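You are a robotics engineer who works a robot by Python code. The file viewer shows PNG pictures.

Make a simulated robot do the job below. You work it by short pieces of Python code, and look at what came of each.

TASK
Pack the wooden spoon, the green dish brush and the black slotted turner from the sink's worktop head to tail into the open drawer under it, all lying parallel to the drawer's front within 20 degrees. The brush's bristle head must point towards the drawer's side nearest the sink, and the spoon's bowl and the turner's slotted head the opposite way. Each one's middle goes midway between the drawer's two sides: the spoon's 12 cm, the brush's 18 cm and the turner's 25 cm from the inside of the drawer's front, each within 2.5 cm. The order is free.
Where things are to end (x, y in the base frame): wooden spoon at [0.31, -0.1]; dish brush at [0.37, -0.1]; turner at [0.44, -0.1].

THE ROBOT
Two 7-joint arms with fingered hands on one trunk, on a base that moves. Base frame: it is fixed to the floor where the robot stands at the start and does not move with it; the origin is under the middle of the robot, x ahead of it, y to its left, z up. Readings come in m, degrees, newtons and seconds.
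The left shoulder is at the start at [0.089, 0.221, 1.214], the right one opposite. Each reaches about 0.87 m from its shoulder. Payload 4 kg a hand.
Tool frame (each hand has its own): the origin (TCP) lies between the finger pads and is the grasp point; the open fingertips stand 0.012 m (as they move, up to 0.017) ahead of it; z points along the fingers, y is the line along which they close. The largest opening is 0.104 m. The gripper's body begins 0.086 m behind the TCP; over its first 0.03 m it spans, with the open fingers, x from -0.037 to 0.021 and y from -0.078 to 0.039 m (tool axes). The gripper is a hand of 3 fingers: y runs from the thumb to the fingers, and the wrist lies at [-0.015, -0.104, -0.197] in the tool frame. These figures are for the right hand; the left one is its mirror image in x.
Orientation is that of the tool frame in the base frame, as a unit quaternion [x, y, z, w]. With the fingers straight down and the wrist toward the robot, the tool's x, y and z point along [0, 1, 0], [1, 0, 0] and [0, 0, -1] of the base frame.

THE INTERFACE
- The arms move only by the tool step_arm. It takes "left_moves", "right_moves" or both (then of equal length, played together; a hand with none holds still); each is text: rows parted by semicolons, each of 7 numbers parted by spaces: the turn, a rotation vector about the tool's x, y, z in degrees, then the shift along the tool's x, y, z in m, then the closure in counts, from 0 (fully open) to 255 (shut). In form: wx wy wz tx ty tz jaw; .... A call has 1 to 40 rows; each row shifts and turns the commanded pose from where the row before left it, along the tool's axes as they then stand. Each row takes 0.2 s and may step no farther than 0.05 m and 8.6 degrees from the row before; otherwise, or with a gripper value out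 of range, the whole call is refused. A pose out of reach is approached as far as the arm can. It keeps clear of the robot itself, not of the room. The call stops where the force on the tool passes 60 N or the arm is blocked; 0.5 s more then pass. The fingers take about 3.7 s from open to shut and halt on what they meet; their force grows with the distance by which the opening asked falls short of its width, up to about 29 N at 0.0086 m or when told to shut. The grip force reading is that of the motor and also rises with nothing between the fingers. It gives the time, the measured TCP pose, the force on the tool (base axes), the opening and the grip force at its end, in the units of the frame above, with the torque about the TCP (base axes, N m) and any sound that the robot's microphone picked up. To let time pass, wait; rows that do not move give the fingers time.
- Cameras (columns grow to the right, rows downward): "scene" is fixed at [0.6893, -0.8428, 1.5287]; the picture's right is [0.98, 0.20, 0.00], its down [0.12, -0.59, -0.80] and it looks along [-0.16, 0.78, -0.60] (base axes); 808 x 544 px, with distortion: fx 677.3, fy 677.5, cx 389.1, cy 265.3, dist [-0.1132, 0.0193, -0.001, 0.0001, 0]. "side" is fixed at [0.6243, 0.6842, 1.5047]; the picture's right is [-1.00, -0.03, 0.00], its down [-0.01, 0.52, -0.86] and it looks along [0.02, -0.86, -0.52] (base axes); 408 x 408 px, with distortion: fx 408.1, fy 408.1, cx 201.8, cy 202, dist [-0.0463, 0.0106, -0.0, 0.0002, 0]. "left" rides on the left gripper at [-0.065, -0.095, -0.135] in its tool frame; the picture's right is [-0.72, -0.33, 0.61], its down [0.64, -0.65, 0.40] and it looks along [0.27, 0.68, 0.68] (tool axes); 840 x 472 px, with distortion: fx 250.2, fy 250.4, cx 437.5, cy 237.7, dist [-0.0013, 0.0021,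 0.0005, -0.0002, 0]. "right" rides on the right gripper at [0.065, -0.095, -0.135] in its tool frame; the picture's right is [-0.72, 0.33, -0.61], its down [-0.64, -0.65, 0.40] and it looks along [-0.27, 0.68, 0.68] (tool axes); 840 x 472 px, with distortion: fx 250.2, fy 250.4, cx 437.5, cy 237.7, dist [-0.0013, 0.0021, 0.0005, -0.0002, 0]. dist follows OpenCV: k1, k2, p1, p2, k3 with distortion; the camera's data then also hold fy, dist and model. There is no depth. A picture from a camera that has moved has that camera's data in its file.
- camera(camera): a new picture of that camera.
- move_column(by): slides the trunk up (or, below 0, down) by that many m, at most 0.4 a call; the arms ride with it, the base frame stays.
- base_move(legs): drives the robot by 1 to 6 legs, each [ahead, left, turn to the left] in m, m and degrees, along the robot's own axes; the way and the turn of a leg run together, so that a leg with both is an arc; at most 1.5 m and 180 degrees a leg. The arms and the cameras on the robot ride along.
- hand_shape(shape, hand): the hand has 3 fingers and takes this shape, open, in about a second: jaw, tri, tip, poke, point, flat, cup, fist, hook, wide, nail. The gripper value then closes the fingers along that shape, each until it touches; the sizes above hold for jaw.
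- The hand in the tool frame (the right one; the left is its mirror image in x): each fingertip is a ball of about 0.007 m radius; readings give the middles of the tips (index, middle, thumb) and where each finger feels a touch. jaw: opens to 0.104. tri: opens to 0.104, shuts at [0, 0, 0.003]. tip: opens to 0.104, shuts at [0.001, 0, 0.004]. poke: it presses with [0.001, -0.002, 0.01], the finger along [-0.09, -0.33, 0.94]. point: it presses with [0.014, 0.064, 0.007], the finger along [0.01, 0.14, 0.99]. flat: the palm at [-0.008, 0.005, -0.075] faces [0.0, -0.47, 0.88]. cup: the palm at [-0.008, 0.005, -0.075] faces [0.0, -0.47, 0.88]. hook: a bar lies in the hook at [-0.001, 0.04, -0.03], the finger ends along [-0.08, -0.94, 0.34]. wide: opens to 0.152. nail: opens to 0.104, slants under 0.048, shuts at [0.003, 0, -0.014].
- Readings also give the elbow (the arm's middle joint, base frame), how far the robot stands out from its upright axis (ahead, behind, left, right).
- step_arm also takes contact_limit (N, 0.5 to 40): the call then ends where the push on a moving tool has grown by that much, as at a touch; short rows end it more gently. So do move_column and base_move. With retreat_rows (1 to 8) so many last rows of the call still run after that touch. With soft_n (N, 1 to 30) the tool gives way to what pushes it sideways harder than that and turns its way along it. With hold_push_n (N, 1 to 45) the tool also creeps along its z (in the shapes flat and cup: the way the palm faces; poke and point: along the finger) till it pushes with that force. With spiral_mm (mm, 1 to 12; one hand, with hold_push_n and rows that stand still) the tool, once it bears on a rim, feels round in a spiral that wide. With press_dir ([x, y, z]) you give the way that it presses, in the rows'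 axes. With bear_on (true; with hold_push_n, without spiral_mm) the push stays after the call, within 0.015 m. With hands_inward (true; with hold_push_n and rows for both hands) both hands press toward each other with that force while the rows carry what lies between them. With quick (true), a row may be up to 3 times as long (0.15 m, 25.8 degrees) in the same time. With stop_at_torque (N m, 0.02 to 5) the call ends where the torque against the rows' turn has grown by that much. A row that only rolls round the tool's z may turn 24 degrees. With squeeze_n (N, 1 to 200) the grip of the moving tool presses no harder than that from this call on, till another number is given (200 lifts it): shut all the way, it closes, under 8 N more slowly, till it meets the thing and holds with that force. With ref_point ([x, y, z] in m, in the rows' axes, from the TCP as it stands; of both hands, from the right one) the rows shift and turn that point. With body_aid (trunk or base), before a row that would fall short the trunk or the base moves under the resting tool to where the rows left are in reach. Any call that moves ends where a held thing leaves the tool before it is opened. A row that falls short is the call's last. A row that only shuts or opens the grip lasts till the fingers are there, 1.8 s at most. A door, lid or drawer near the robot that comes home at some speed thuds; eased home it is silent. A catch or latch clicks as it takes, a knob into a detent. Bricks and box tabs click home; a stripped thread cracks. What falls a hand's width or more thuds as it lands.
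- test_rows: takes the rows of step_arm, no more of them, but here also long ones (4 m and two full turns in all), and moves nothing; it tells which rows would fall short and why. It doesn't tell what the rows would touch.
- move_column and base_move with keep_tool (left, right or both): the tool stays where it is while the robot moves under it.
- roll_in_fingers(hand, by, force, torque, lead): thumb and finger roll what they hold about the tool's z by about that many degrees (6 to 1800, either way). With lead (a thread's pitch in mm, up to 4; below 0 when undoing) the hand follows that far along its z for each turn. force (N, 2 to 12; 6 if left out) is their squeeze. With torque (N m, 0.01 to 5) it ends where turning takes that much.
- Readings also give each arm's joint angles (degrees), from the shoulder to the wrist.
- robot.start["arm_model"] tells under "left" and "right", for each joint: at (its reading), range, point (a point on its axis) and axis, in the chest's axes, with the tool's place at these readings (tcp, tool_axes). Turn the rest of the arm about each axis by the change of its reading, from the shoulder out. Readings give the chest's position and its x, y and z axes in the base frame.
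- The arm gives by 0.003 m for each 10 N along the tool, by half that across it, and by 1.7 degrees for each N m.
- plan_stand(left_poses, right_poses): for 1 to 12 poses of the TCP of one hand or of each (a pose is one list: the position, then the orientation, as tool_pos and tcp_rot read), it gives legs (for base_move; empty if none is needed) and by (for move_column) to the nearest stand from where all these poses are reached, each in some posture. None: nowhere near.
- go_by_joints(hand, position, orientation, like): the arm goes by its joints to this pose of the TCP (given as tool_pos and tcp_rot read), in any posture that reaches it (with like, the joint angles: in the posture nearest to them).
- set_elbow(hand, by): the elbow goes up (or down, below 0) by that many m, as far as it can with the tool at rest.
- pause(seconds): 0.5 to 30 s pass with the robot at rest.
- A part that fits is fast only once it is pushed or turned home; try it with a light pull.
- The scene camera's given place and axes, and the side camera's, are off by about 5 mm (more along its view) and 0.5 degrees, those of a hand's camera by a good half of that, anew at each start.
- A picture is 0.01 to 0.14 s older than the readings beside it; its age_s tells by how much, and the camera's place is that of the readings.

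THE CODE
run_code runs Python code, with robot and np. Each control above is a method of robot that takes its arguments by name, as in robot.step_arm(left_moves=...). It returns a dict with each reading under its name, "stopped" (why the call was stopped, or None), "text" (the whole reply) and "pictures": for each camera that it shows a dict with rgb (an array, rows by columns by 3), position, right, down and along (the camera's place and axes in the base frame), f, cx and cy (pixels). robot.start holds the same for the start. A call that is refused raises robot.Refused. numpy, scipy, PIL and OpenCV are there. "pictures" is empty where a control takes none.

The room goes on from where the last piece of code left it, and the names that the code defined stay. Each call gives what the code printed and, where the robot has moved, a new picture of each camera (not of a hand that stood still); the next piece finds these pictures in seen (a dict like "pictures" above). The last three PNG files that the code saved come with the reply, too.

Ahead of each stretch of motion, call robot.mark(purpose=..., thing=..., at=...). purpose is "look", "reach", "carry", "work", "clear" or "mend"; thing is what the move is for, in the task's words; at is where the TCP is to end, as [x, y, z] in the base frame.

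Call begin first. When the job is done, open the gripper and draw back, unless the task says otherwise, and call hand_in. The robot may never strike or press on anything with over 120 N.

Request:
begin()

```text
The code runs in /workdir/runs/start0.
t: 0.0
left_tool_pos: [0.5241, 0.1512, 1.1278]
left_tcp_rot: [0.707, 0.707, -0.001, 0.0]
left_ft_force: [0.1, 0.3, 0.2]
left_ft_torque: [-0.02, -0.02, -0.02]
left_opening: 0.1037
left_finger_force: 0.0
left_shape: jaw
left_fingertips: [[-0.0068, 0.058, 0.0028], [0.0107, 0.0583, 0.0039], [-0.0001, -0.0594, 0.0016]]
left_joint angles: [67.3, 63.3, -39.3, 124.6, 65.1, -97.7, 67.0]
left_elbow: [0.3142, 0.4507, 1.2127]
right_tool_pos: [0.4712, -0.2982, 1.1737]
right_tcp_rot: [0.708, 0.707, -0.002, 0.0]
right_ft_force: [0.1, -0.5, -0.6]
right_ft_torque: [0.01, 0.01, -0.05]
right_opening: 0.1037
right_finger_force: 0.1
right_shape: jaw
right_fingertips: [[0.0064, 0.058, 0.0027], [-0.0117, 0.0586, 0.0039], [-0.0001, -0.0588, 0.0018]]
right_joint angles: [38.9, 86.0, -3.4, 127.0, -97.8, 92.3, -132.2]
right_elbow: [0.1777, -0.5279, 1.2261]
trunk travel left (down, up): [-0.617, 0.323]
robot x, y, heading: [-0.0013, -0.0014, 0.1]
stands out: [0.6, 0.307, 0.522, 0.603]
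chest position: [0.0023, -0.0023, 1.2016]
chest axes: [[1.0, 0.0, -0.0023], [0.0, 1.0, 0.0006], [0.0023, -0.0006, 1.0]]
at 0 s; pictures: scene, right, left, side
```

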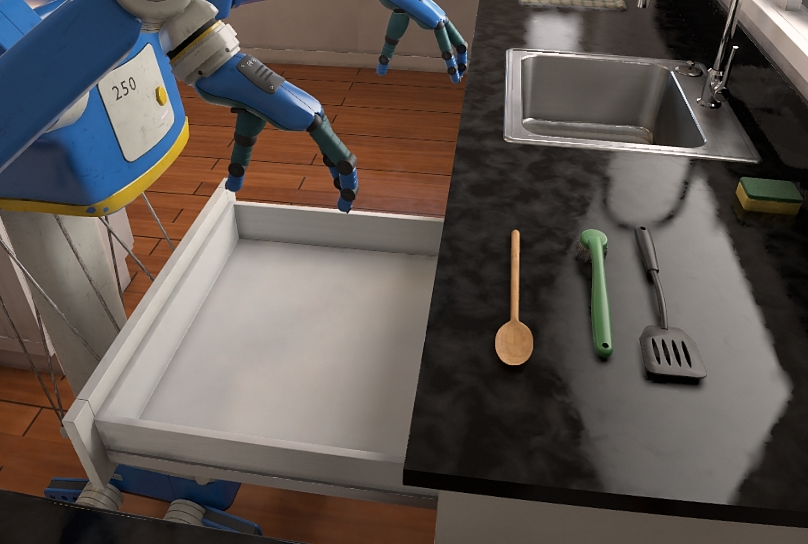

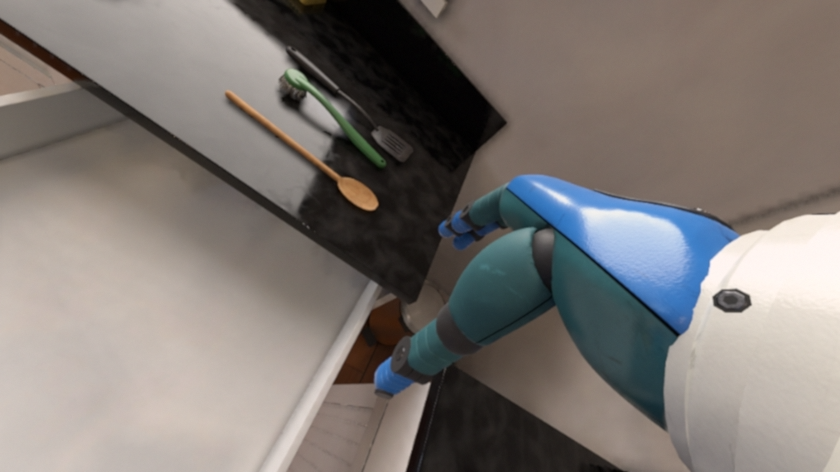

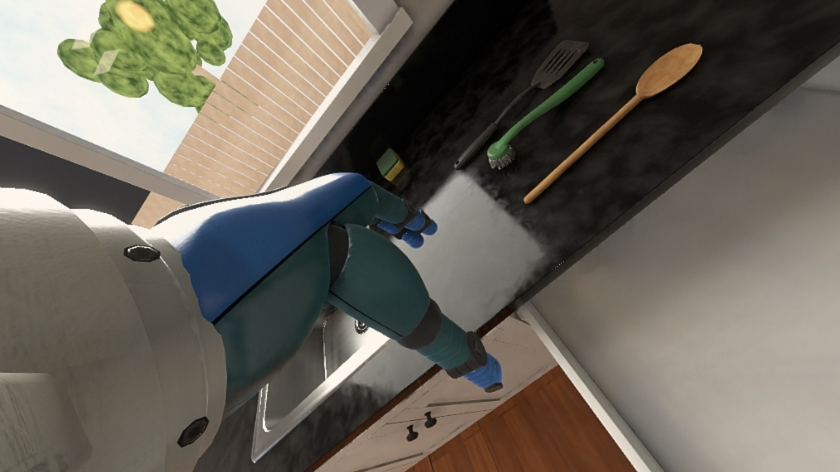

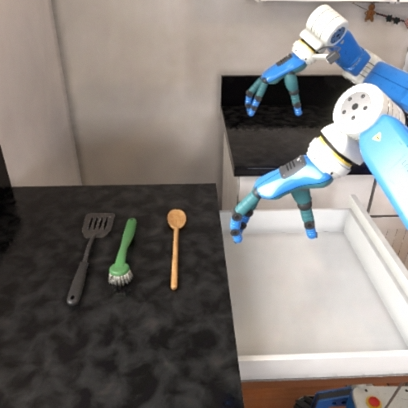

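```python
import cv2, json
from PIL import Image
S=robot.start
print(S.keys())
for k,v in S['pictures'].items():
    print(k,{a:(b if a!='rgb' else b.shape) for a,b in v.items()})
print(json.dumps(S['arm_model'],default=str))
def crop(p,box,s,name):
    im=Image.fromarray(np.asarray(p['rgb']).astype(np.uint8)).crop(box)
    im=im.resize((im.width*s,im.height*s),Image.BICUBIC); im.save(name)
P0=S['pictures']
crop(P0['scene'],(480,210,730,400),5,'a.png')
crop(P0['side'],(50,195,200,315),8,'b.png')
crop(P0['left'],(440,25,720,215),5,'c.png')
```

```text
dict_keys(['stopped', 'text', 't', 'left_tool_pos', 'left_tcp_rot', 'left_ft_force', 'left_ft_torque', 'left_opening', 'left_finger_force', 'left_shape', 'left_fingertips', 'left_joint angles', 'left_elbow', 'right_tool_pos', 'right_tcp_rot', 'right_ft_force', 'right_ft_torque', 'right_opening', 'right_finger_force', 'right_shape', 'right_fingertips', 'right_joint angles', 'right_elbow', 'trunk travel left (down, up)', 'robot x, y, heading', 'stands out', 'chest position', 'chest axes', 'pictures', 'arm_model'])
scene {'position': array([ 0.6893, -0.8428,  1.5287]), 'right': array([0.9791, 0.2035, 0.    ]), 'down': array([ 0.1225, -0.5892, -0.7987]), 'along': array([-0.1625,  0.7819, -0.6018]), 'f': 677.3, 'cx': 389.1, 'cy': 265.3, 'fy': 677.5, 'dist': array([-1.132e-01,  1.930e-02, -1.000e-03,  1.000e-04,  0.000e+00]), 'model': 'radial', 'age_s': 0.029, 'rgb': (544, 808, 3)}
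right {'position': array([ 0.3775, -0.2326,  1.3102]), 'right': array([ 0.3259, -0.7194,  0.6134]), 'down': array([-0.6527, -0.6406, -0.4045]), 'along': array([ 0.6839, -0.2686, -0.6784]), 'f': 250.2, 'cx': 437.5, 'cy': 237.7, 'fy': 250.4, 'dist': array([-0.0013,  0.0021,  0.0005, -0.0002,  0.    ]), 'model': 'radial', 'age_s': 0.019, 'rgb': (472, 840, 3)}
left {'position': array([0.4299, 0.0866, 1.2632]), 'right': array([-0.3263, -0.7194, -0.6132]), 'down': array([-0.6541,  0.6401, -0.403 ]), 'along': array([ 0.6824,  0.2696, -0.6794]), 'f': 250.2, 'cx': 437.5, 'cy': 237.7, 'fy': 250.4, 'dist': array([-0.0013,  0.0021,  0.0005, -0.0002,  0.    ]), 'model': 'radial', 'age_s': 0.02, 'rgb': (472, 840, 3)}
side {'position': array([0.6243, 0.6842, 1.5047]), 'right': array([-0.9997, -0.0251,  0.    ]), 'down': array([-0.013 ,  0.5172, -0.8558]), 'along': array([ 0.0215, -0.8555, -0.5173]), 'f': 408.1, 'cx': 201.8, 'cy': 202.0, 'fy': 408.1, 'dist': array([-0.0463,  0.0106, -0.    ,  0.0002,  0.    ]), 'model': 'radial', 'age_s': 0.039, 'rgb': (408, 408, 3)}
{"left": {"at": [67.26, 63.32, -39.28, 124.63, 65.06, -97.66, 66.95], "range": [[-66.0, 170.0], [-23.0, 147.0], [-147.0, 147.0], [2.0, 144.0], [-164.0, 164.0], [-115.0, 115.0], [-172.0, 172.0]], "point": [[0.0673, 0.1557, 0.0009], [0.0863, 0.222, 0.0131], [0.1477, 0.2957, 0.009], [0.3125, 0.4503, 0.0112], [0.3639, 0.3661, 0.0517], [0.4137, 0.1677, 0.126], [0.4469, 0.1677, 0.0822]], "axis": [[0.0007, -0.9555, -0.295], [0.3846, -0.272, 0.8821], [-0.6393, -0.7679, 0.0419], [0.272, -0.2768, -0.9216], [-0.2286, 0.9117, -0.3413], [-0.7328, -0.392, -0.5562], [-0.6047, 0.0004, 0.7965]], "slides": [false, false, false, false, false, false, false], "tcp": [0.5188, 0.1525, -0.0709], "tool_axes": [[-0.0001, 1.0, -0.0006], [1.0, 0.0002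, 0.0036], [0.0036, -0.0006, -1.0]]}, "right": {"at": [38.86, 85.96, -3.43, 127.04, -97.81, 92.26, -132.17], "range": [[-66.0, 170.0], [-23.0, 147.0], [-147.0, 147.0], [2.0, 144.0], [-164.0, 164.0], [-115.0, 115.0], [-172.0, 172.0]], "point": [[0.0673, -0.1543, 0.0011], [0.0803, -0.2229, 0.0056], [0.1021, -0.3164, 0.0062], [0.1773, -0.5288, 0.0244], [0.2497, -0.4727, 0.0792], [0.3608, -0.3115, 0.1742], [0.394, -0.3115, 0.1304]], "axis": [[-0.0007, -0.9552, 0.2961], [-0.7774, -0.1857, -0.601], [0.2272, -0.9738, 0.0072], [-0.539, -0.1196, 0.8338], [0.5106, 0.7409, 0.4364], [-0.5904, 0.671, -0.4485], [0.6045, -0.0006, -0.7966]], "slides": [false, false, false, false, false, false, false], "tcp": [0.4659, -0.2965, -0.0227], "tool_axes": [[0.0001, 1.0, -0.0007], [1.0, -0.0001, 0.0033], [0.0033, -0.0007, -1.0]]}}
at 0 s; pictures: a.png, b.png, c.png
```

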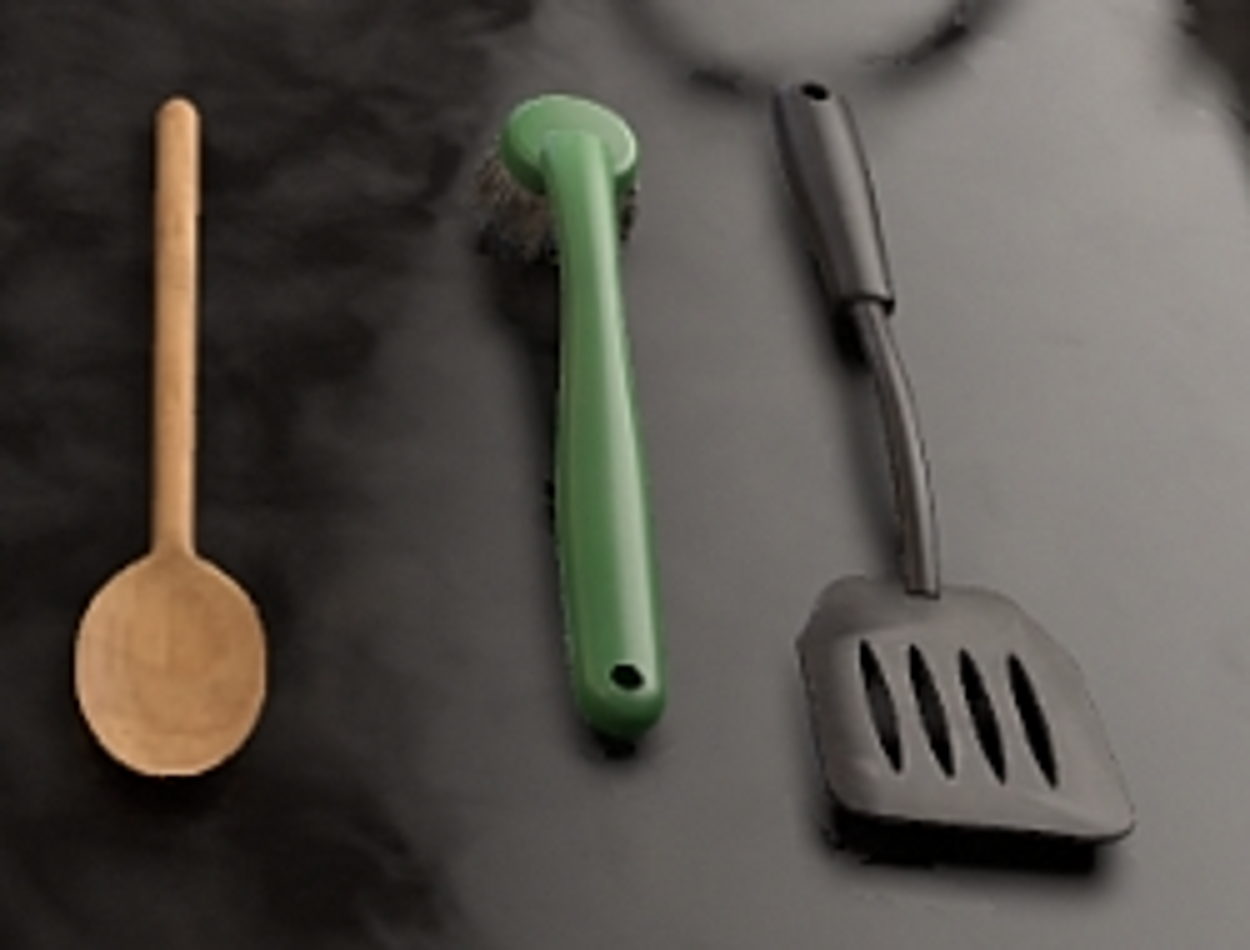

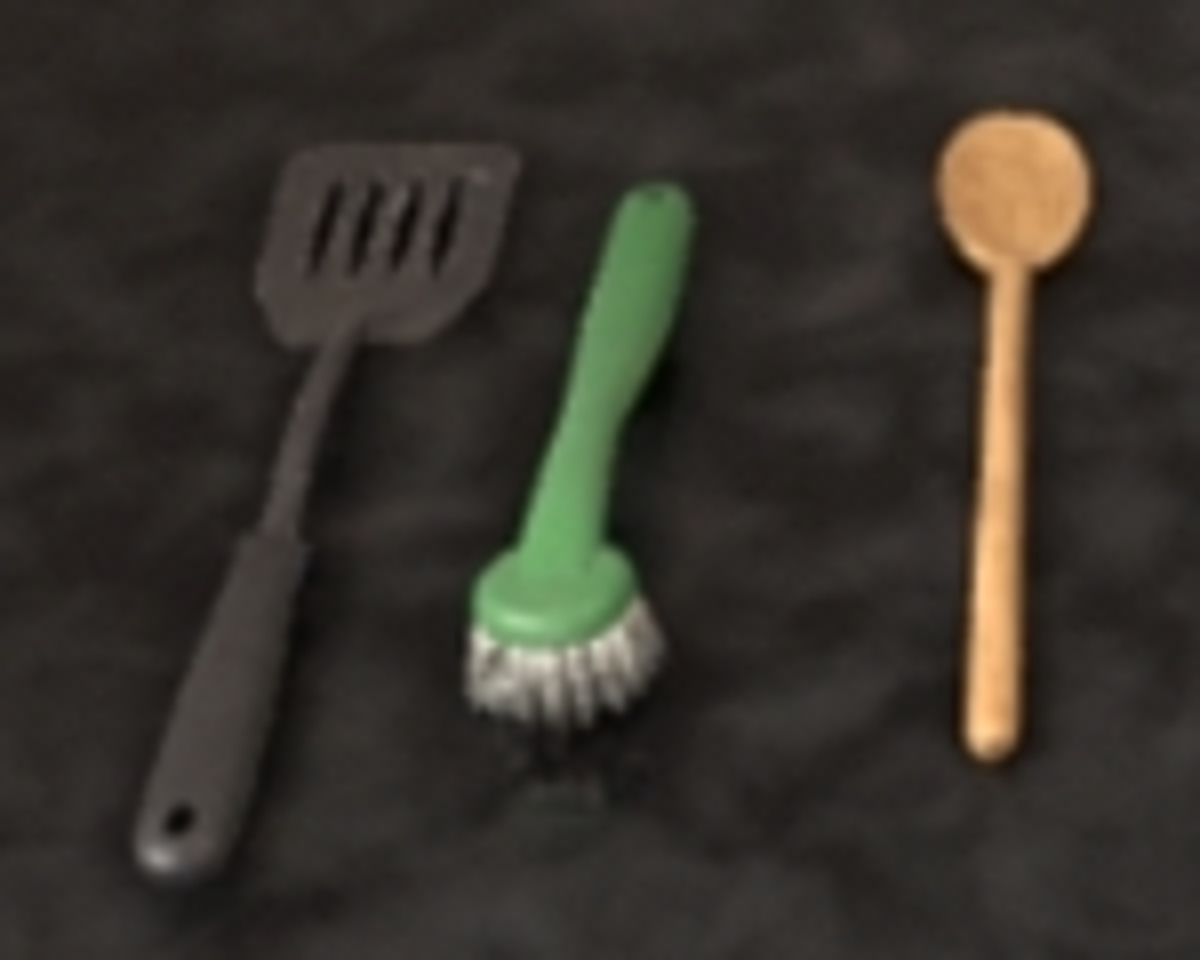

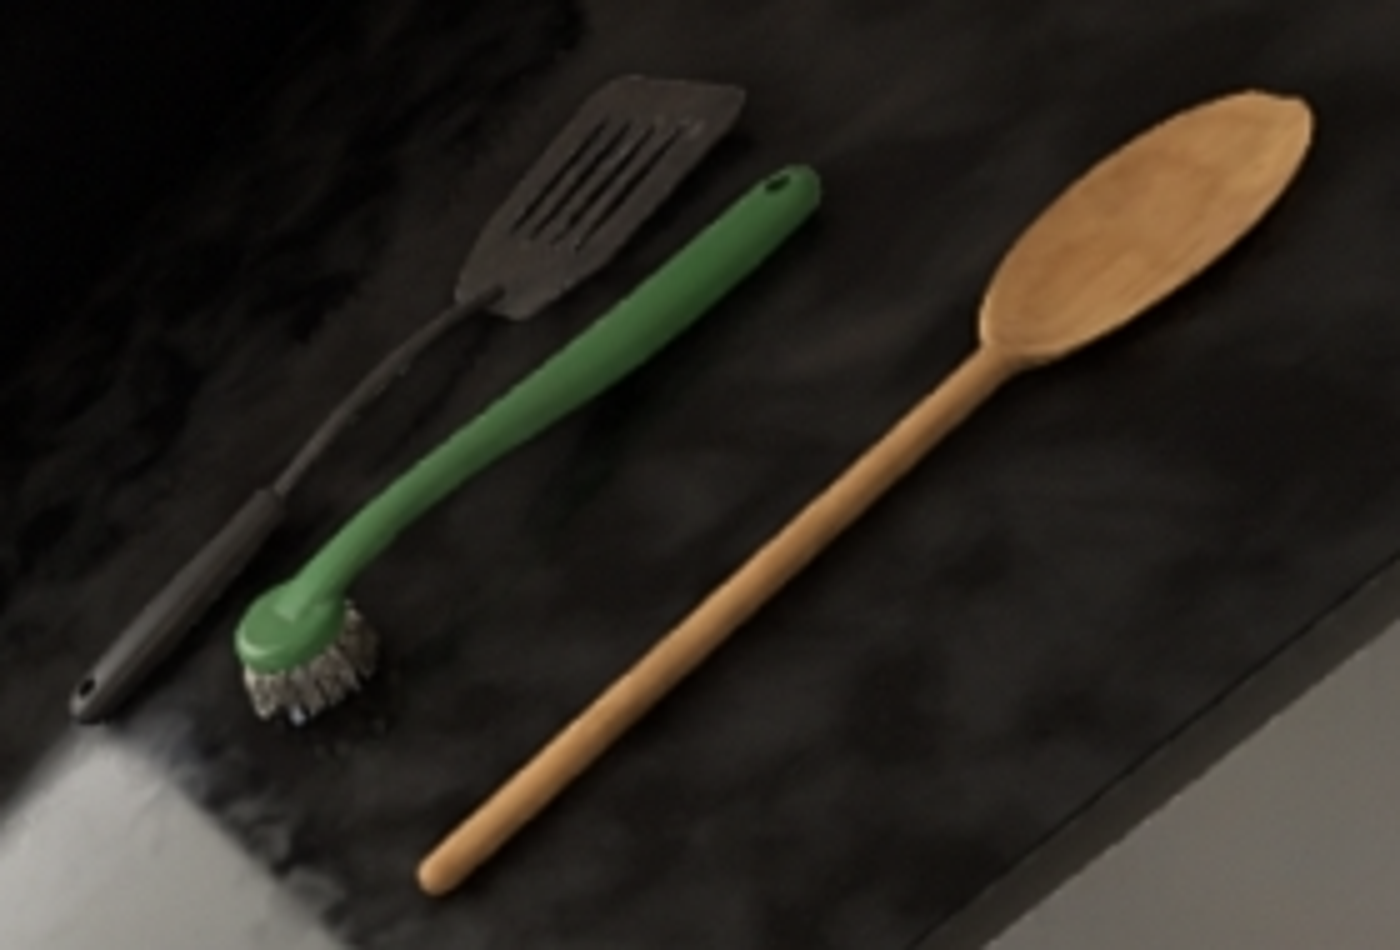

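```python
crop(P0['right'],(210,30,430,225),6,'a.png')
crop(P0['scene'],(40,160,480,520),3,'b.png')
crop(P0['side'],(200,170,408,408),5,'c.png')
```

```text
at 0 s; pictures: a.png, b.png, c.png
```

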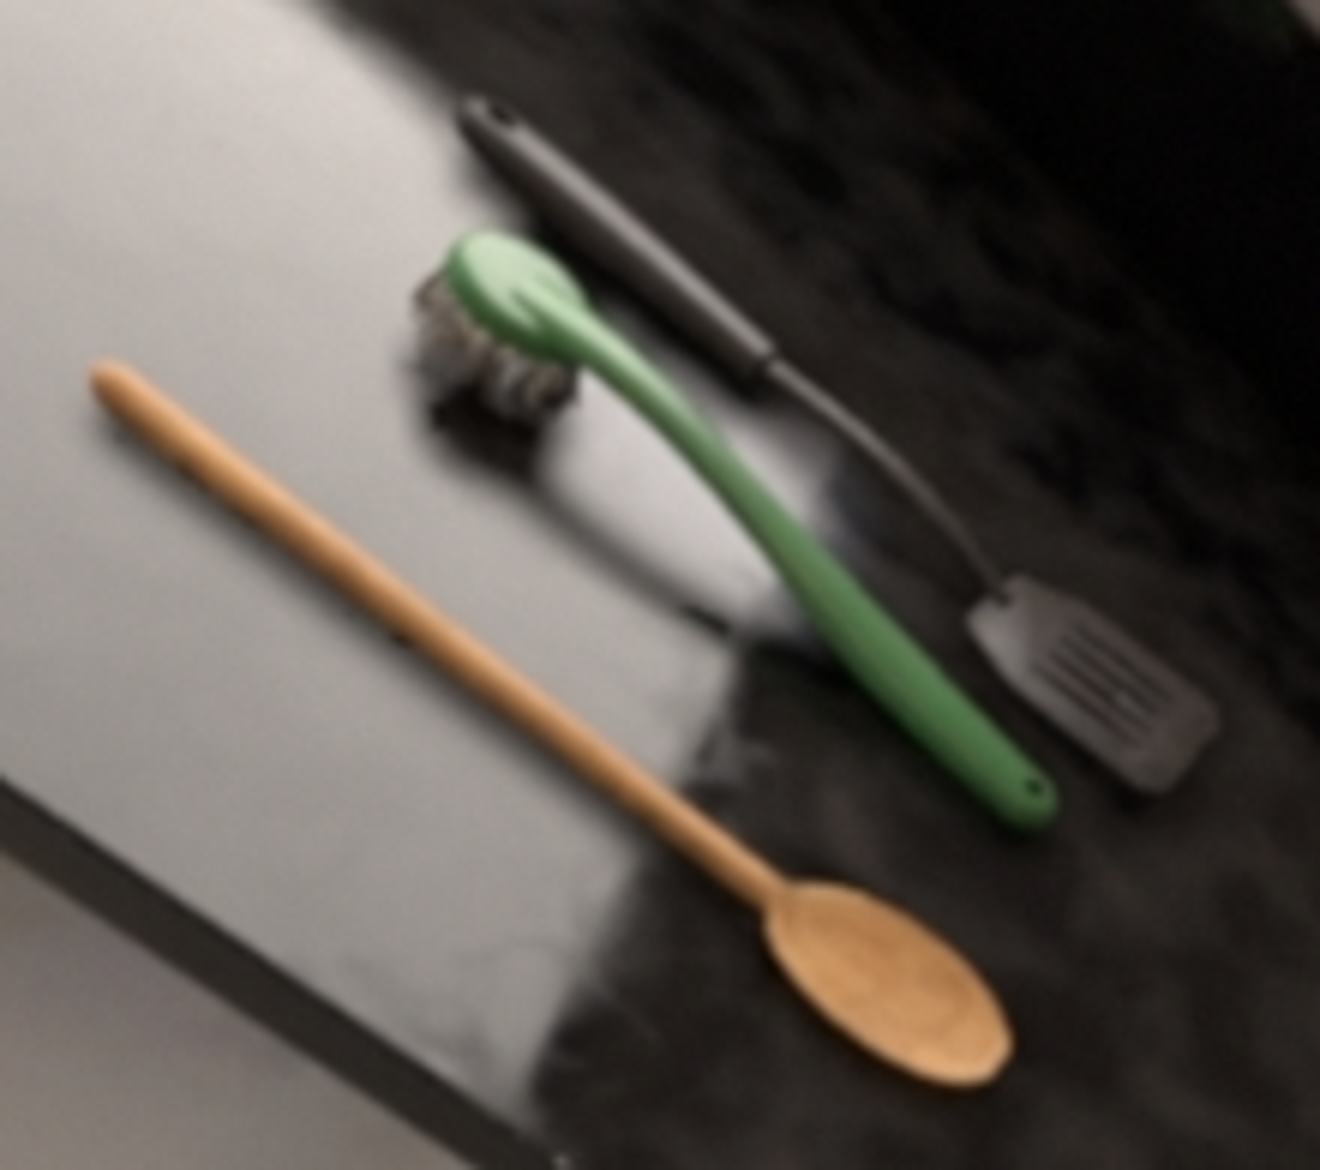

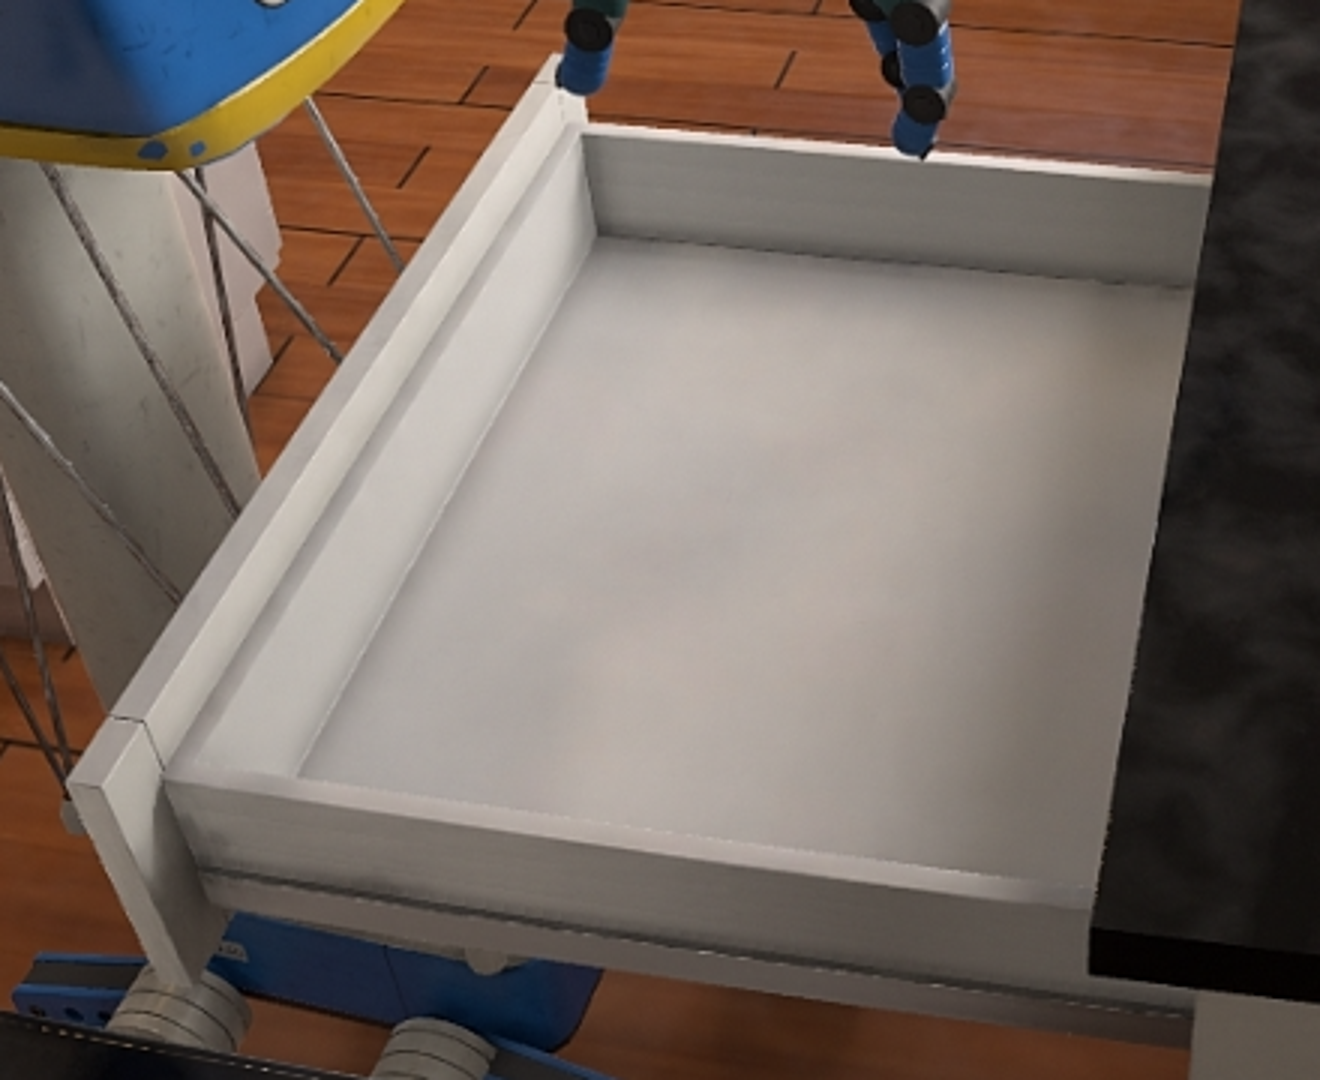

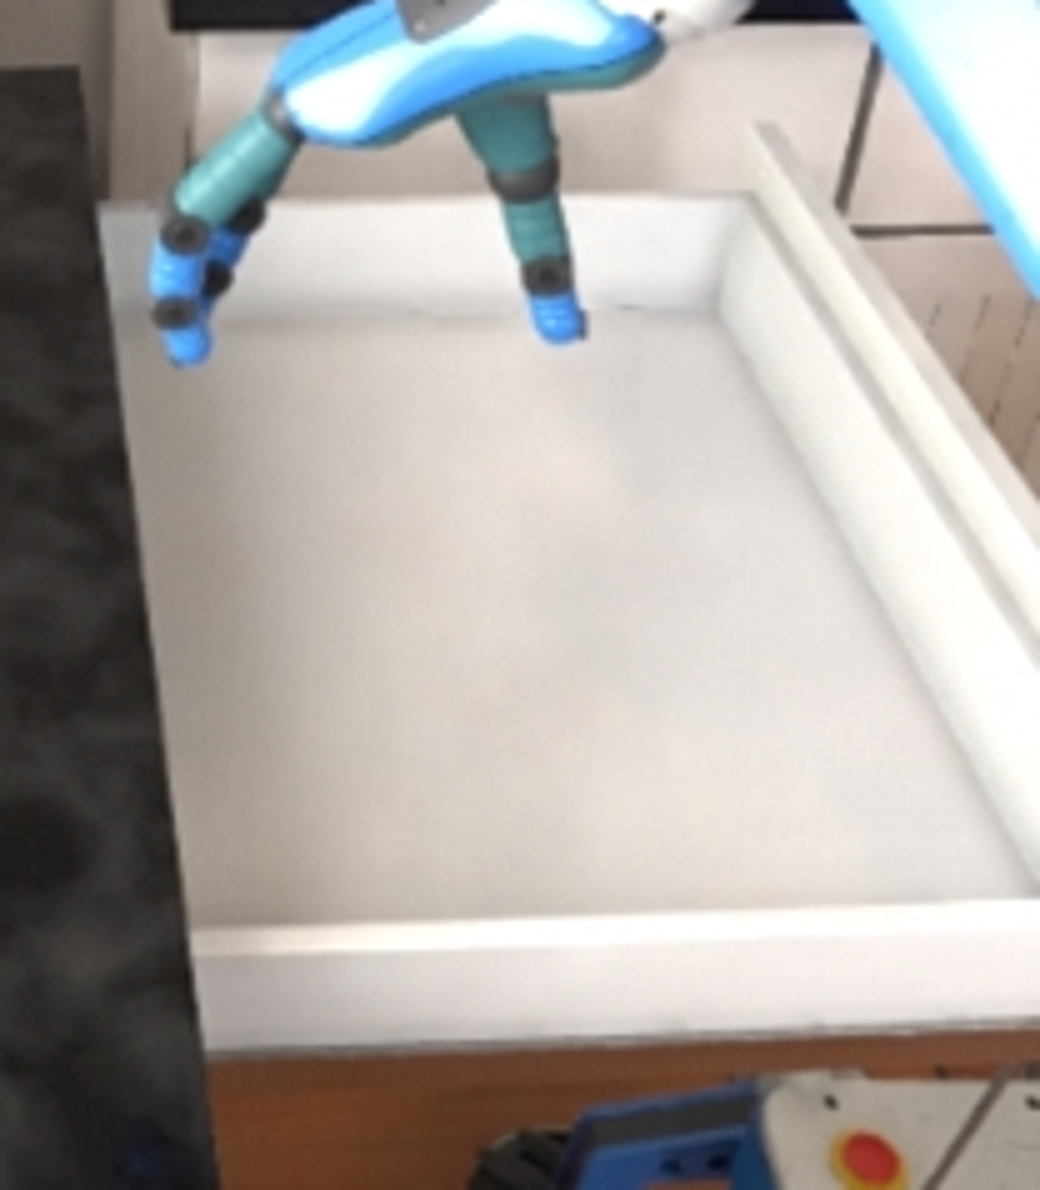

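```python
from scipy.optimize import least_squares
from scipy.spatial.transform import Rotation as Rot, Slerp
def Kof(p): return np.array([[p['f'],0,p['cx']],[0,p['fy'],p['cy']],[0,0,1.]])
def Rof(p): return np.array([p['right'],p['down'],p['along']],float)
def ray(p,uv):
    n=cv2.undistortPoints(np.array([[uv]],float),Kof(p),np.array(p['dist'],float))[0,0]
    d=Rof(p).T@np.array([n[0],n[1],1.]); return np.array(p['position'],float),d/np.linalg.norm(d)
def proj(p,X):
    X=np.atleast_2d(X).astype(float); c=(X-np.array(p['position']))@Rof(p).T
    return cv2.projectPoints(c,np.zeros(3),np.zeros(3),Kof(p),np.array(p['dist'],float))[0][:,0]
def onz(p,uv,z):
    o,d=ray(p,uv); return o+d*(z-o[2])/d[2]
def tri(obs):
    A=np.zeros((3,3));b=np.zeros(3)
    for p,uv in obs:
        o,d=ray(p,uv);M=np.eye(3)-np.outer(d,d);A+=M;b+=M@o
    X=np.linalg.solve(A,b)
    return X,[np.round(proj(p,X)[0]-uv,1) for p,uv in obs]
def un(x0,y0,s): return lambda u,v:np.array([x0+(u+.5)/s-.5,y0+(v+.5)/s-.5])
sc=un(480,210,5);sd=un(50,195,8);lf=un(440,25,5);rt=un(210,30,6)
F={
'brush hole':dict(scene=sc(626,677),side=sd(655,197),left=lf(777,185),right=rt(1035,787)),
'turner hole':dict(scene=sc(815,92),side=sd(180,820),left=lf(86,688),right=rt(503,115)),
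'spoon end':dict(scene=sc(178,115),side=sd(990,742),left=lf(436,877),right=rt(112,382)),
'spoon neck':dict(scene=sc(174,553),side=sd(1010,270),left=lf(1002,357),right=rt(782,897)),
'turner collar':dict(scene=sc(866,303),side=sd(277,540),left=lf(273,497),right=rt(768,362)),
'turner neck':dict(scene=sc(924,594),side=sd(348,330),left=lf(497,293),right=rt(1003,597)),
'turner corner near':dict(scene=sc(833,808),side=sd(517,150),left=lf(745,92),right=rt(1158,795)),
'turner corner far':dict(scene=sc(1130,835),side=sd(298,150),left=lf(622,76),right=rt(1220,715)),
'brush head top':dict(scene=sc(571,133),side=sd(553,585),left=lf(285,612),right=rt(520,285)),
'spoon tip':dict(scene=sc(171,775),side=sd(1015,112),left=lf(1292,97),right=rt(1000,1068)),
}
for k,v in F.items():
    X,e=tri([(P0[c],uv) for c,uv in v.items()]); X2,_=tri([(P0[c],v[c]) for c in ('left','right')]);X3,_=tri([(P0[c],v[c]) for c in ('scene','side')])
    print(k,X.round(4),X2.round(4),X3.round(4),e)
s2=un(40,160,3);d2=un(200,170,5)
for z in (0.74,0.76,0.78,0.80):
    print(z,'floor',onz(P0['scene'],s2(596,237),z).round(3),onz(P0['scene'],s2(298,775),z).round(3),onz(P0['scene'],s2(1190,288),z).round(3),onz(P0['side'],d2(720,312),z).round(3),onz(P0['side'],d2(1035,890),z).round(3))
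for z in (0.82,0.84,0.86,0.88):
    print(z,'rim',[onz(P0['scene'],s2(*q),z).round(3) for q in [(582,135),(1208,186),(190,765),(1090,887)]],[onz(P0['side'],d2(*q),z).round(3) for q in [(745,203),(105,215),(192,930),(1035,900)]])
for z in (0.88,0.90,0.92):
    print(z,'top',[onz(P0['scene'],s2(*q),z).round(3) for q in [(1090,928),(1240,5)]],[onz(P0['side'],d2(*q),z).round(3) for q in [(78,68),(218,1185)]])
```

```text
brush hole [ 0.8287 -0.1818  0.9301] [ 0.8288 -0.1839  0.9287] [ 0.8294 -0.1775  0.9307] [array([-3.7,  3. ]), array([-1. , -1.1]), array([-0.7,  0.9]), array([-0.1, -1.5])]
turner hole [0.8996 0.1004 0.9312] [0.898  0.098  0.9299] [0.8998 0.1052 0.9342] [array([-3.9,  4.1]), array([-1.9, -1.5]), array([-0.9,  0.6]), array([ 0.1, -2.2])]
spoon end [0.7006 0.0564 0.923 ] [0.6988 0.0526 0.9221] [0.7015 0.0648 0.926 ] [array([-3.2,  4.4]), array([-0.9, -1.8]), array([-2.2,  1.3]), array([-0.5, -3.1])]
spoon neck [ 0.712  -0.1526  0.9251] [ 0.7129 -0.1561  0.9223] [ 0.7128 -0.1457  0.9259] [array([-3.3,  3.8]), array([-0.7, -1.4]), array([-1.6,  0.9]), array([-1.1, -2.1])]
turner collar [ 0.9048 -0.0084  0.9302] [ 0.9041 -0.0103  0.9286] [ 0.9053 -0.0043  0.9324] [array([-4.3,  3.8]), array([-1.6, -1.2]), array([-0.7,  0.6]), array([ 0.2, -1.9])]
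turner neck [ 0.9132 -0.1215  0.9196] [ 0.9072 -0.1228  0.9223] [ 0.9143 -0.1177  0.9204] [array([-3.5,  2.8]), array([-0.7, -1.1]), array([-1.6,  1.2]), array([ 0.5, -0.7])]
turner corner near [ 0.8807 -0.2146  0.9265] [ 0.8838 -0.2172  0.9242] [ 0.8807 -0.2109  0.9263] [array([-2.5,  2.4]), array([-1. , -1.2]), array([0.6, 1.2]), array([-0.3, -1.5])]
turner corner far [ 0.9519 -0.2125  0.9262] [ 0.9463 -0.2134  0.9279] [ 0.9533 -0.2084  0.9273] [array([-4.3,  3.6]), array([-0.5, -1.1]), array([-1.9,  1. ]), array([ 0.3, -0.8])]
brush head top [0.8168 0.0299 0.9506] [0.8123 0.0261 0.9518] [0.8176 0.0374 0.9531] [array([-3.8,  4.6]), array([-1.1, -2. ]), array([-1.5,  2. ]), array([ 0.7, -2.8])]
spoon tip [ 0.7157 -0.2374  0.9276] [ 0.715  -0.2402  0.9251] [ 0.7175 -0.2327  0.929 ] [array([-4. ,  3.3]), array([-0.2, -0.6]), array([-2.3,  0.2]), array([-0.3, -1.9])]
0.74 floor [0.155 0.208 0.74 ] [ 0.184 -0.272  0.74 ] [0.561 0.232 0.74 ] [ 0.191 -0.404  0.74 ] [0.169 0.055 0.74 ]
0.76 floor [0.168 0.181 0.76 ] [ 0.196 -0.286  0.76 ] [0.564 0.205 0.76 ] [ 0.203 -0.375  0.76 ] [0.181 0.072 0.76 ]
0.78 floor [0.182 0.154 0.78 ] [ 0.209 -0.301  0.78 ] [0.568 0.177 0.78 ] [ 0.214 -0.347  0.78 ] [0.193 0.088 0.78 ]
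0.8 floor [0.195 0.128 0.8  ] [ 0.222 -0.315  0.8  ] [0.571 0.15  0.8  ] [ 0.225 -0.318  0.8  ] [0.204 0.105 0.8  ]
0.82 rim [array([0.155, 0.211, 0.82 ]), array([0.569, 0.234, 0.82 ]), array([ 0.183, -0.336,  0.82 ]), array([ 0.597, -0.313,  0.82 ])] [array([ 0.188, -0.41 ,  0.82 ]), array([ 0.593, -0.386,  0.82 ]), array([0.565, 0.146, 0.82 ]), array([0.218, 0.126, 0.82 ])]
0.84 rim [array([0.17 , 0.181, 0.84 ]), array([0.572, 0.203, 0.84 ]), array([ 0.197, -0.35 ,  0.84 ]), array([ 0.6  , -0.328,  0.84 ])] [array([ 0.201, -0.378,  0.84 ]), array([ 0.594, -0.355,  0.84 ]), array([0.567, 0.162, 0.84 ]), array([0.23 , 0.142, 0.84 ])]
0.86 rim [array([0.185, 0.152, 0.86 ]), array([0.576, 0.173, 0.86 ]), array([ 0.211, -0.364,  0.86 ]), array([ 0.602, -0.343,  0.86 ])] [array([ 0.214, -0.346,  0.86 ]), array([ 0.595, -0.323,  0.86 ]), array([0.569, 0.177, 0.86 ]), array([0.242, 0.159, 0.86 ])]
0.88 rim [array([0.2  , 0.122, 0.88 ]), array([0.579, 0.143, 0.88 ]), array([ 0.226, -0.379,  0.88 ]), array([ 0.605, -0.358,  0.88 ])] [array([ 0.226, -0.314,  0.88 ]), array([ 0.595, -0.292,  0.88 ]), array([0.57 , 0.193, 0.88 ]), array([0.254, 0.175, 0.88 ])]
0.88 top [array([ 0.609, -0.377,  0.88 ]), array([0.569, 0.365, 0.88 ])] [array([ 0.61 , -0.466,  0.88 ]), array([0.567, 0.293, 0.88 ])]
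0.9 top [array([ 0.611, -0.391,  0.9  ]), array([0.573, 0.328, 0.9  ])] [array([ 0.611, -0.43 ,  0.9  ]), array([0.569, 0.306, 0.9  ])]
0.92 top [array([ 0.614, -0.405,  0.92 ]), array([0.577, 0.291, 0.92 ])] [array([ 0.611, -0.393,  0.92 ]), array([0.57 , 0.318, 0.92 ])]
at 0 s; pictures: none, as the robot has not moved
```

```python
R0=np.array([[0,1,0],[1,0,0],[0,0,-1.]]).T
def ori(yaw=0,tilt=0,roll=0):
    # tilt>0: fingers lean ahead (+x); yaw about base z
    return Rot.from_euler('z',yaw,degrees=True)*Rot.from_euler('x',roll,degrees=True)*Rot.from_euler('y',-tilt,degrees=True)*Rot.from_matrix(R0)
def pose(p,r): return [float(a) for a in list(p)+list(r.as_quat())]
G=dict(spoon=[0.710,-0.115,0.925],brush=[0.823,-0.08,0.93],turner=[0.905,-0.01,0.925])
for h in ('right','left'):
  for k,g in G.items():
    for t in (0,15,30):
        r=robot.plan_stand(**{h+'_poses':[pose(g,ori(3.3,t))]})
        print(h,k,t,{a:b for a,b in r.items() if a not in('pictures','text','stopped')})
print(r['text'])
crop(P0['scene'],(0,0,300,544),2,'a.png')
crop(P0['side'],(280,330,408,408),8,'b.png')
```

```text
right spoon 0 {'legs': [[0.0, 0.0, 15.0]], 'by': 0.0}
right spoon 15 {'legs': [], 'by': 0.0}
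right spoon 30 {'legs': [], 'by': 0.0}
right brush 0 {'legs': [[0.225, 0.375, 0.0]], 'by': 0.0}
right brush 15 {'legs': [[0.0, 0.0, 30.0]], 'by': 0.0}
right brush 30 {'legs': [[0.0, 0.0, 15.0]], 'by': -0.1}
right turner 0 {'legs': [[0.3, 0.375, 0.0]], 'by': 0.0}
right turner 15 {'legs': [[0.225, 0.375, 0.0]], 'by': 0.0}
right turner 30 {'legs': [[0.225, 0.375, 0.0]], 'by': 0.0}
left spoon 0 {'legs': [[0.0, -0.075, 0.0], [0.0, 0.0, -15.0]], 'by': -0.1}
left spoon 15 {'legs': [[0.0, 0.0, -15.0]], 'by': -0.1}
left spoon 30 {'legs': [[0.0, 0.0, -15.0]], 'by': 0.0}
left brush 0 {'legs': [[0.0, -0.15, 0.0], [0.0, 0.0, -60.0]], 'by': 0.0}
left brush 15 {'legs': [[0.0, -0.075, 0.0], [0.0, 0.0, -30.0]], 'by': 0.0}
left brush 30 {'legs': [[0.0, -0.075, 0.0], [0.0, 0.0, -30.0]], 'by': 0.0}
left turner 0 {'legs': [[0.3, 0.3, 0.0], [0.0, 0.0, -90.0]], 'by': 0.0}
left turner 15 {'legs': [[0.0, -0.15, 0.0], [0.0, 0.0, -60.0]], 'by': -0.1}
left turner 30 {'legs': [[0.0, -0.075, 0.0], [0.0, 0.0, -30.0]], 'by': -0.1}
legs: [[0.0, -0.075, 0.0], [0.0, 0.0, -30.0]]
by: -0.1
at 0 s; pictures: scene, side, a.png, b.png
```

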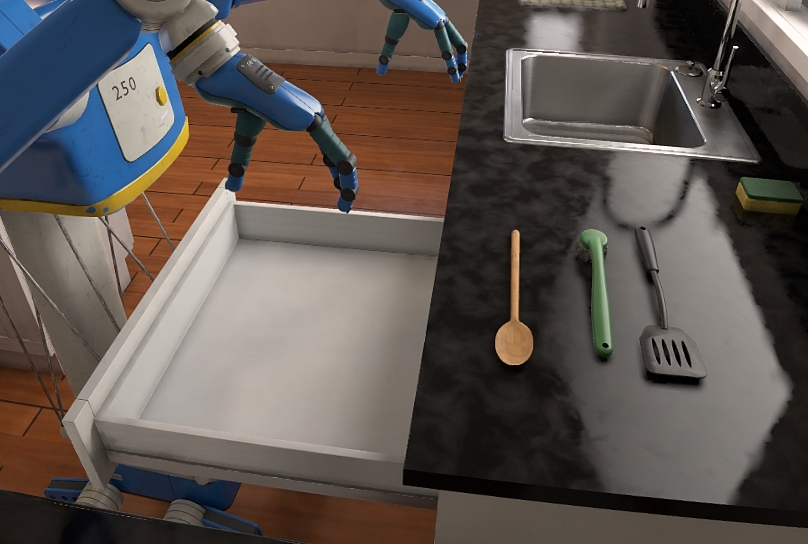

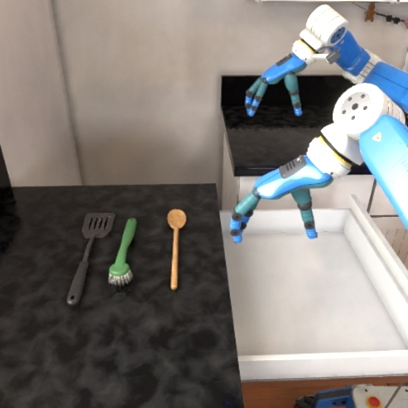

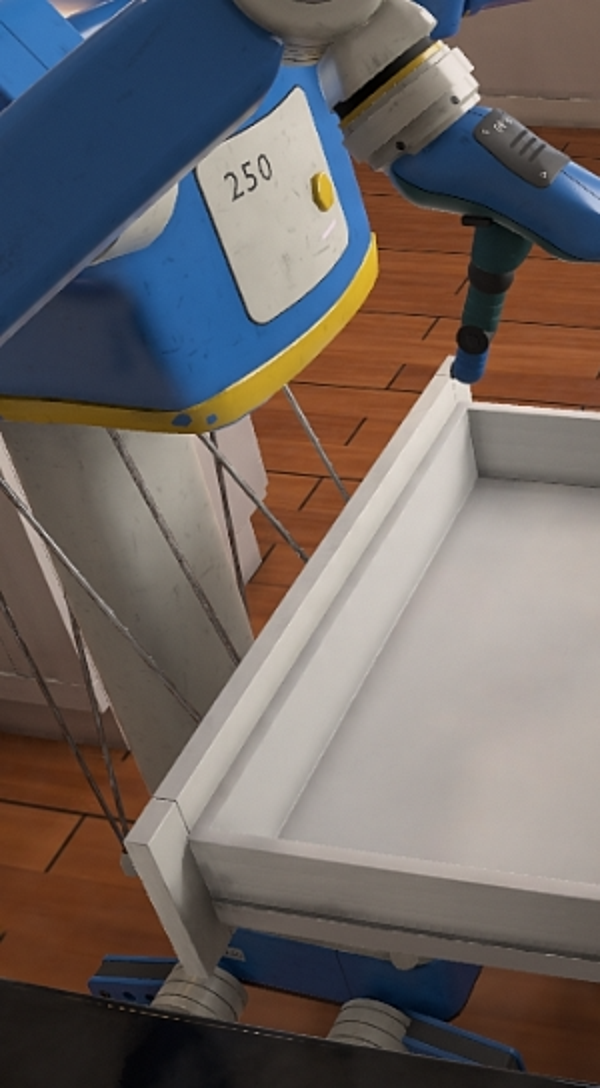

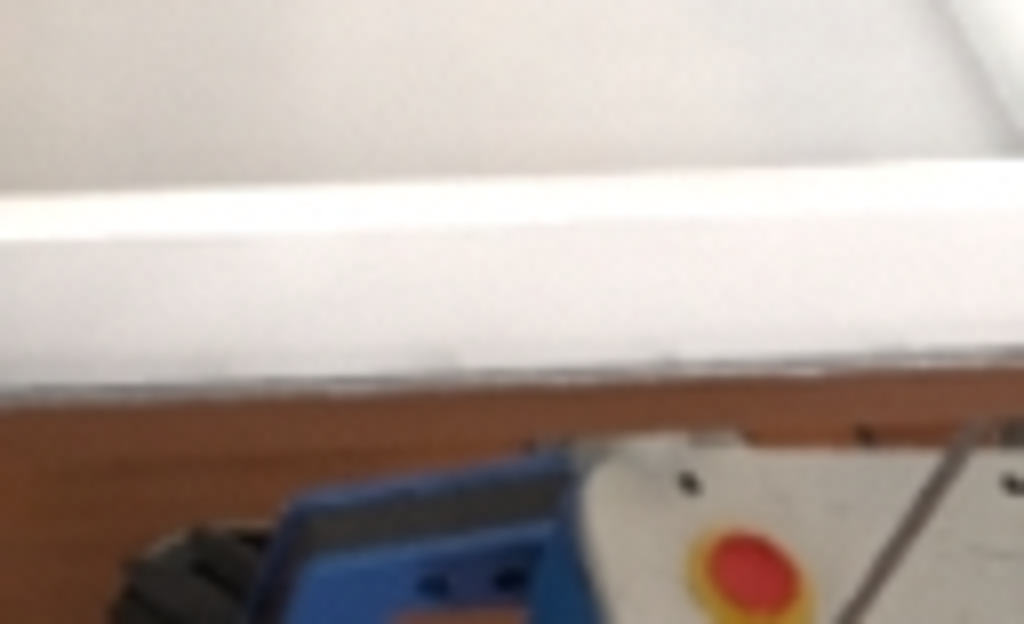

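```python
AM=S['arm_model']
def rotm(a,t):
    K=np.array([[0,-a[2],a[1]],[a[2],0,-a[0]],[-a[1],a[0],0]]);return np.eye(3)+np.sin(t)*K+(1-np.cos(t))*K@K
ARM={h:{k:np.array(v,float) for k,v in AM[h].items()} for h in AM}
for h in ARM:
    ARM[h]['axis']/=np.linalg.norm(ARM[h]['axis'],axis=1)[:,None]
def fk(h,q):
    m=ARM[h];R=np.eye(3);t=np.zeros(3);pts=[];axs=[]
    for i in range(7):
        p=m['point'][i];a=m['axis'][i];pts.append(R@p+t);axs.append(R@a)
        Ri=rotm(a,np.radians(q[i]-m['at'][i]));t=t+R@(p-Ri@p);R=R@Ri
    return R@m['tcp']+t,R@m['tool_axes'].T,np.array(pts),np.array(axs)
def ik(h,p,r,stand,q0=None,marg=4,it=150):
    x,y,a,z=stand;Rb=rotm([0,0,1],np.radians(a));c=np.array([x,y,z])+Rb@[0.0036,-0.001,0]
    pt=Rb.T@(np.array(p)-c);Rt=Rb.T@r.as_matrix();m=ARM[h]
    q=np.array(m['at'] if q0 is None else q0,float);lo=m['range'][:,0]+marg;hi=m['range'][:,1]-marg
    for _ in range(it):
        P,R,pts,axs=fk(h,q);e=np.r_[pt-P,0.3*Rot.from_matrix(Rt@R.T).as_rotvec()]
        if np.linalg.norm(e)<3e-4:break
        J=np.r_[np.cross(axs,P-pts).T,0.3*axs.T]
        for k in range(3):
            dq=np.degrees(J.T@np.linalg.solve(J@J.T+4e-4*np.eye(6),e))
            bad=((q<=lo)&(dq<0))|((q>=hi)&(dq>0))
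            if not bad.any():break
            J[:,bad]=0
        dq*=min(1,10/np.abs(dq).max());q=np.clip(q+dq,lo,hi)
    return q,np.linalg.norm(e),pts@Rb.T+c
T=dict(spoon=[0.312,-0.125,0.79],brush=[0.37,-0.10,0.80],turner=[0.437,-0.055,0.79])
np.set_printoptions(suppress=True,linewidth=170)
for h,st in [('right',(0,0,45,1.2)),('right',(0,0.1,50,1.15)),('right',(0,0.05,60,1.15)),('left',(0,-0.1,-60,1.15)),('right',(0.15,0.38,0,1.15)),('right',(0.2,0.40,0,1.2)),('right',(0.2,0.40,0,1.1)),('right',(0.1,0.35,20,1.15))]:
    print(h,st)
    for k in G:
        for nm,p in (('G',G[k]),('T',T[k])):
            q,e,pts=ik(h,p,ori(3.3,0),st);print('  ',k,nm,round(e,4),q.round(0),pts[3].round(2))
```

```text
right (0, 0, 45, 1.2)
   spoon G 0.0 [ -20.   63.   24.  111. -138.   74. -134.] [ 0.37 -0.35  1.07]
   spoon T 0.0797 [ -62.   -5.   16.  140. -160.   52. -168.] [-0.02 -0.26  1.02]
   brush G 0.0 [   6.   72.    1.   84. -132.   66. -138.] [ 0.46 -0.29  1.11]
   brush T 0.0647 [ -62.   -3.   15.  140. -160.   47. -168.] [-0.02 -0.26  1.02]
   turner G 0.0 [  36.   64.  -19.   56. -134.   62. -147.] [ 0.52 -0.18  1.11]
code5:26: RuntimeWarning: divide by zero encountered in scalar divide
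  dq*=min(1,10/np.abs(dq).max());q=np.clip(q+dq,lo,hi)
   turner T 0.0795 [ -62.  143.    6.  140. -160.   49.  -23.] [ 0.48 -0.15  1.35]
right (0, 0.1, 50, 1.15)
   spoon G 0.0 [ -28.   49.   54.  109. -133.   84. -160.] [ 0.34 -0.24  0.98]
   spoon T 0.1099 [ -62.   -5.   35.  140. -151.   62. -168.] [-0.   -0.16  0.97]
   brush G 0.0001 [ -13.   65.   38.   84. -131.   75. -160.] [ 0.43 -0.2   1.03]
   brush T 0.0734 [ -62.   -0.   36.  140. -146.   58. -168.] [ 0.02 -0.19  0.98]
   turner G 0.0001 [  13.   73.    9.   61. -128.   66. -159.] [ 0.5  -0.13  1.08]
   turner T 0.0431 [ -62.   17.   27.  140. -157.   54. -147.] [ 0.08 -0.25  1.  ]
right (0, 0.05, 60, 1.15)
   spoon G 0.0 [ -32.   41.   64.  113. -136.   88. -160.] [ 0.35 -0.24  0.96]
   spoon T 0.1215 [ -62.  -17.   37.  140. -156.   60. -168.] [ 0.   -0.16  0.97]
   brush G 0.0 [ -21.   58.   52.   88. -136.   80. -160.] [ 0.44 -0.2   1.01]
   brush T 0.0871 [ -62.  -11.   39.  140. -150.   58. -168.] [ 0.02 -0.19  0.97]
   turner G 0.0 [  -2.   70.   29.   65. -134.   70. -158.] [ 0.51 -0.14  1.06]
   turner T 0.055 [ -62.    2.   29.  140. -160.   54. -151.] [ 0.07 -0.24  0.98]
left (0, -0.1, -60, 1.15)
   spoon G 0.0 [ 19. 128. -56. 119.  62. -42. 102.] [0.46 0.09 1.33]
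   spoon T 0.1002 [  40.   58. -107.  140.   20. -111.  168.] [ 0.52 -0.08  1.01]
   brush G 0.0001 [ 18. 119. -56.  93.  78. -37.  74.] [0.49 0.09 1.29]
   brush T 0.0933 [-58. -19. -12. 140. -49. -60.  53.] [0.   0.07 0.95]
   turner G 0.0001 [ 22. 109. -61.  66. 100. -34.  41.] [0.51 0.08 1.24]
   turner T 0.0688 [-59.  63.   0. 140.   0. -70. 107.] [0.36 0.25 1.09]
right (0.15, 0.38, 0, 1.15)
   spoon G 0.0051 [  40.   98.  -54.   97.  -89.   38. -168.] [ 0.3  -0.16  1.2 ]
   spoon T 0.0959 [ -62.   53.   24.  130. -135.   41. -168.] [-0.01 -0.07  1.08]
   brush G 0.0086 [  67.   80.  -75.   77.  -90.   42. -168.] [ 0.4  -0.12  1.19]
   brush T 0.0526 [ -62.   57.   26.  132. -130.   40. -168.] [ 0.01 -0.09  1.1 ]
   turner G 0.0069 [  75.   62.  -79.   59.  -90.   44. -168.] [ 0.48 -0.06  1.17]
   turner T 0.0001 [ -58.   62.   23.  131. -127.   36. -168.] [ 0.03 -0.11  1.09]
right (0.2, 0.4, 0, 1.2)
   spoon G 0.0073 [  35.  104.  -62.  102.  -89.   24. -168.] [ 0.32 -0.14  1.27]
   spoon T 0.0355 [ -62.  114.  -39.  107. -101.  -49. -168.] [ 0.28 -0.13  1.3 ]
   brush G 0.0046 [  59.   86.  -76.   84.  -90.   33. -168.] [ 0.41 -0.12  1.23]
   brush T 0.0726 [ -62.   60.   13.  121. -135.   25. -168.] [ 0.06 -0.08  1.15]
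   turner G 0.0002 [  52.   64.  -50.   69. -107.   49. -168.] [ 0.48 -0.07  1.15]
   turner T 0.0108 [ -62.   63.   15.  125. -132.   24. -168.] [ 0.07 -0.08  1.16]
right (0.2, 0.4, 0, 1.1)
   spoon G 0.017 [ -14.   99.    9.  102.  -90.   47. -168.] [ 0.29 -0.14  1.15]
   spoon T 0.1457 [ -62.   46.   37.  139. -130.   61. -168.] [ 0.02 -0.03  1.02]
   brush G 0.0097 [  59.   90.  -62.   87.  -90.   48. -168.] [ 0.4  -0.12  1.15]
   brush T 0.1009 [ -62.   49.   38.  140. -126.   57. -168.] [ 0.03 -0.04  1.03]
   turner G 0.0003 [  60.   69.  -49.   72. -103.   59. -168.] [ 0.48 -0.08  1.09]
   turner T 0.0409 [ -62.   55.   34.  139. -125.   48. -168.] [ 0.05 -0.06  1.04]
right (0.1, 0.35, 20, 1.15)
   spoon G 0.0072 [ -57.   92.   40.   95.  -91.   38. -168.] [ 0.29 -0.15  1.2 ]
   spoon T 0.1381 [ -62.   26.   36.  135. -140.   61. -168.] [ 0.02 -0.04  1.02]
   brush G 0.0096 [  15.   96.  -27.   79.  -89.   43. -168.] [ 0.4  -0.12  1.18]
   brush T 0.0931 [ -62.   30.   37.  136. -136.   58. -168.] [ 0.03 -0.06  1.03]
   turner G 0.0041 [  54.   84.  -63.   63.  -90.   44. -168.] [ 0.48 -0.06  1.17]
   turner T 0.0328 [ -62.   36.   33.  134. -134.   49. -168.] [ 0.04 -0.08  1.04]
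at 0 s; pictures: none, as the robot has not moved
```

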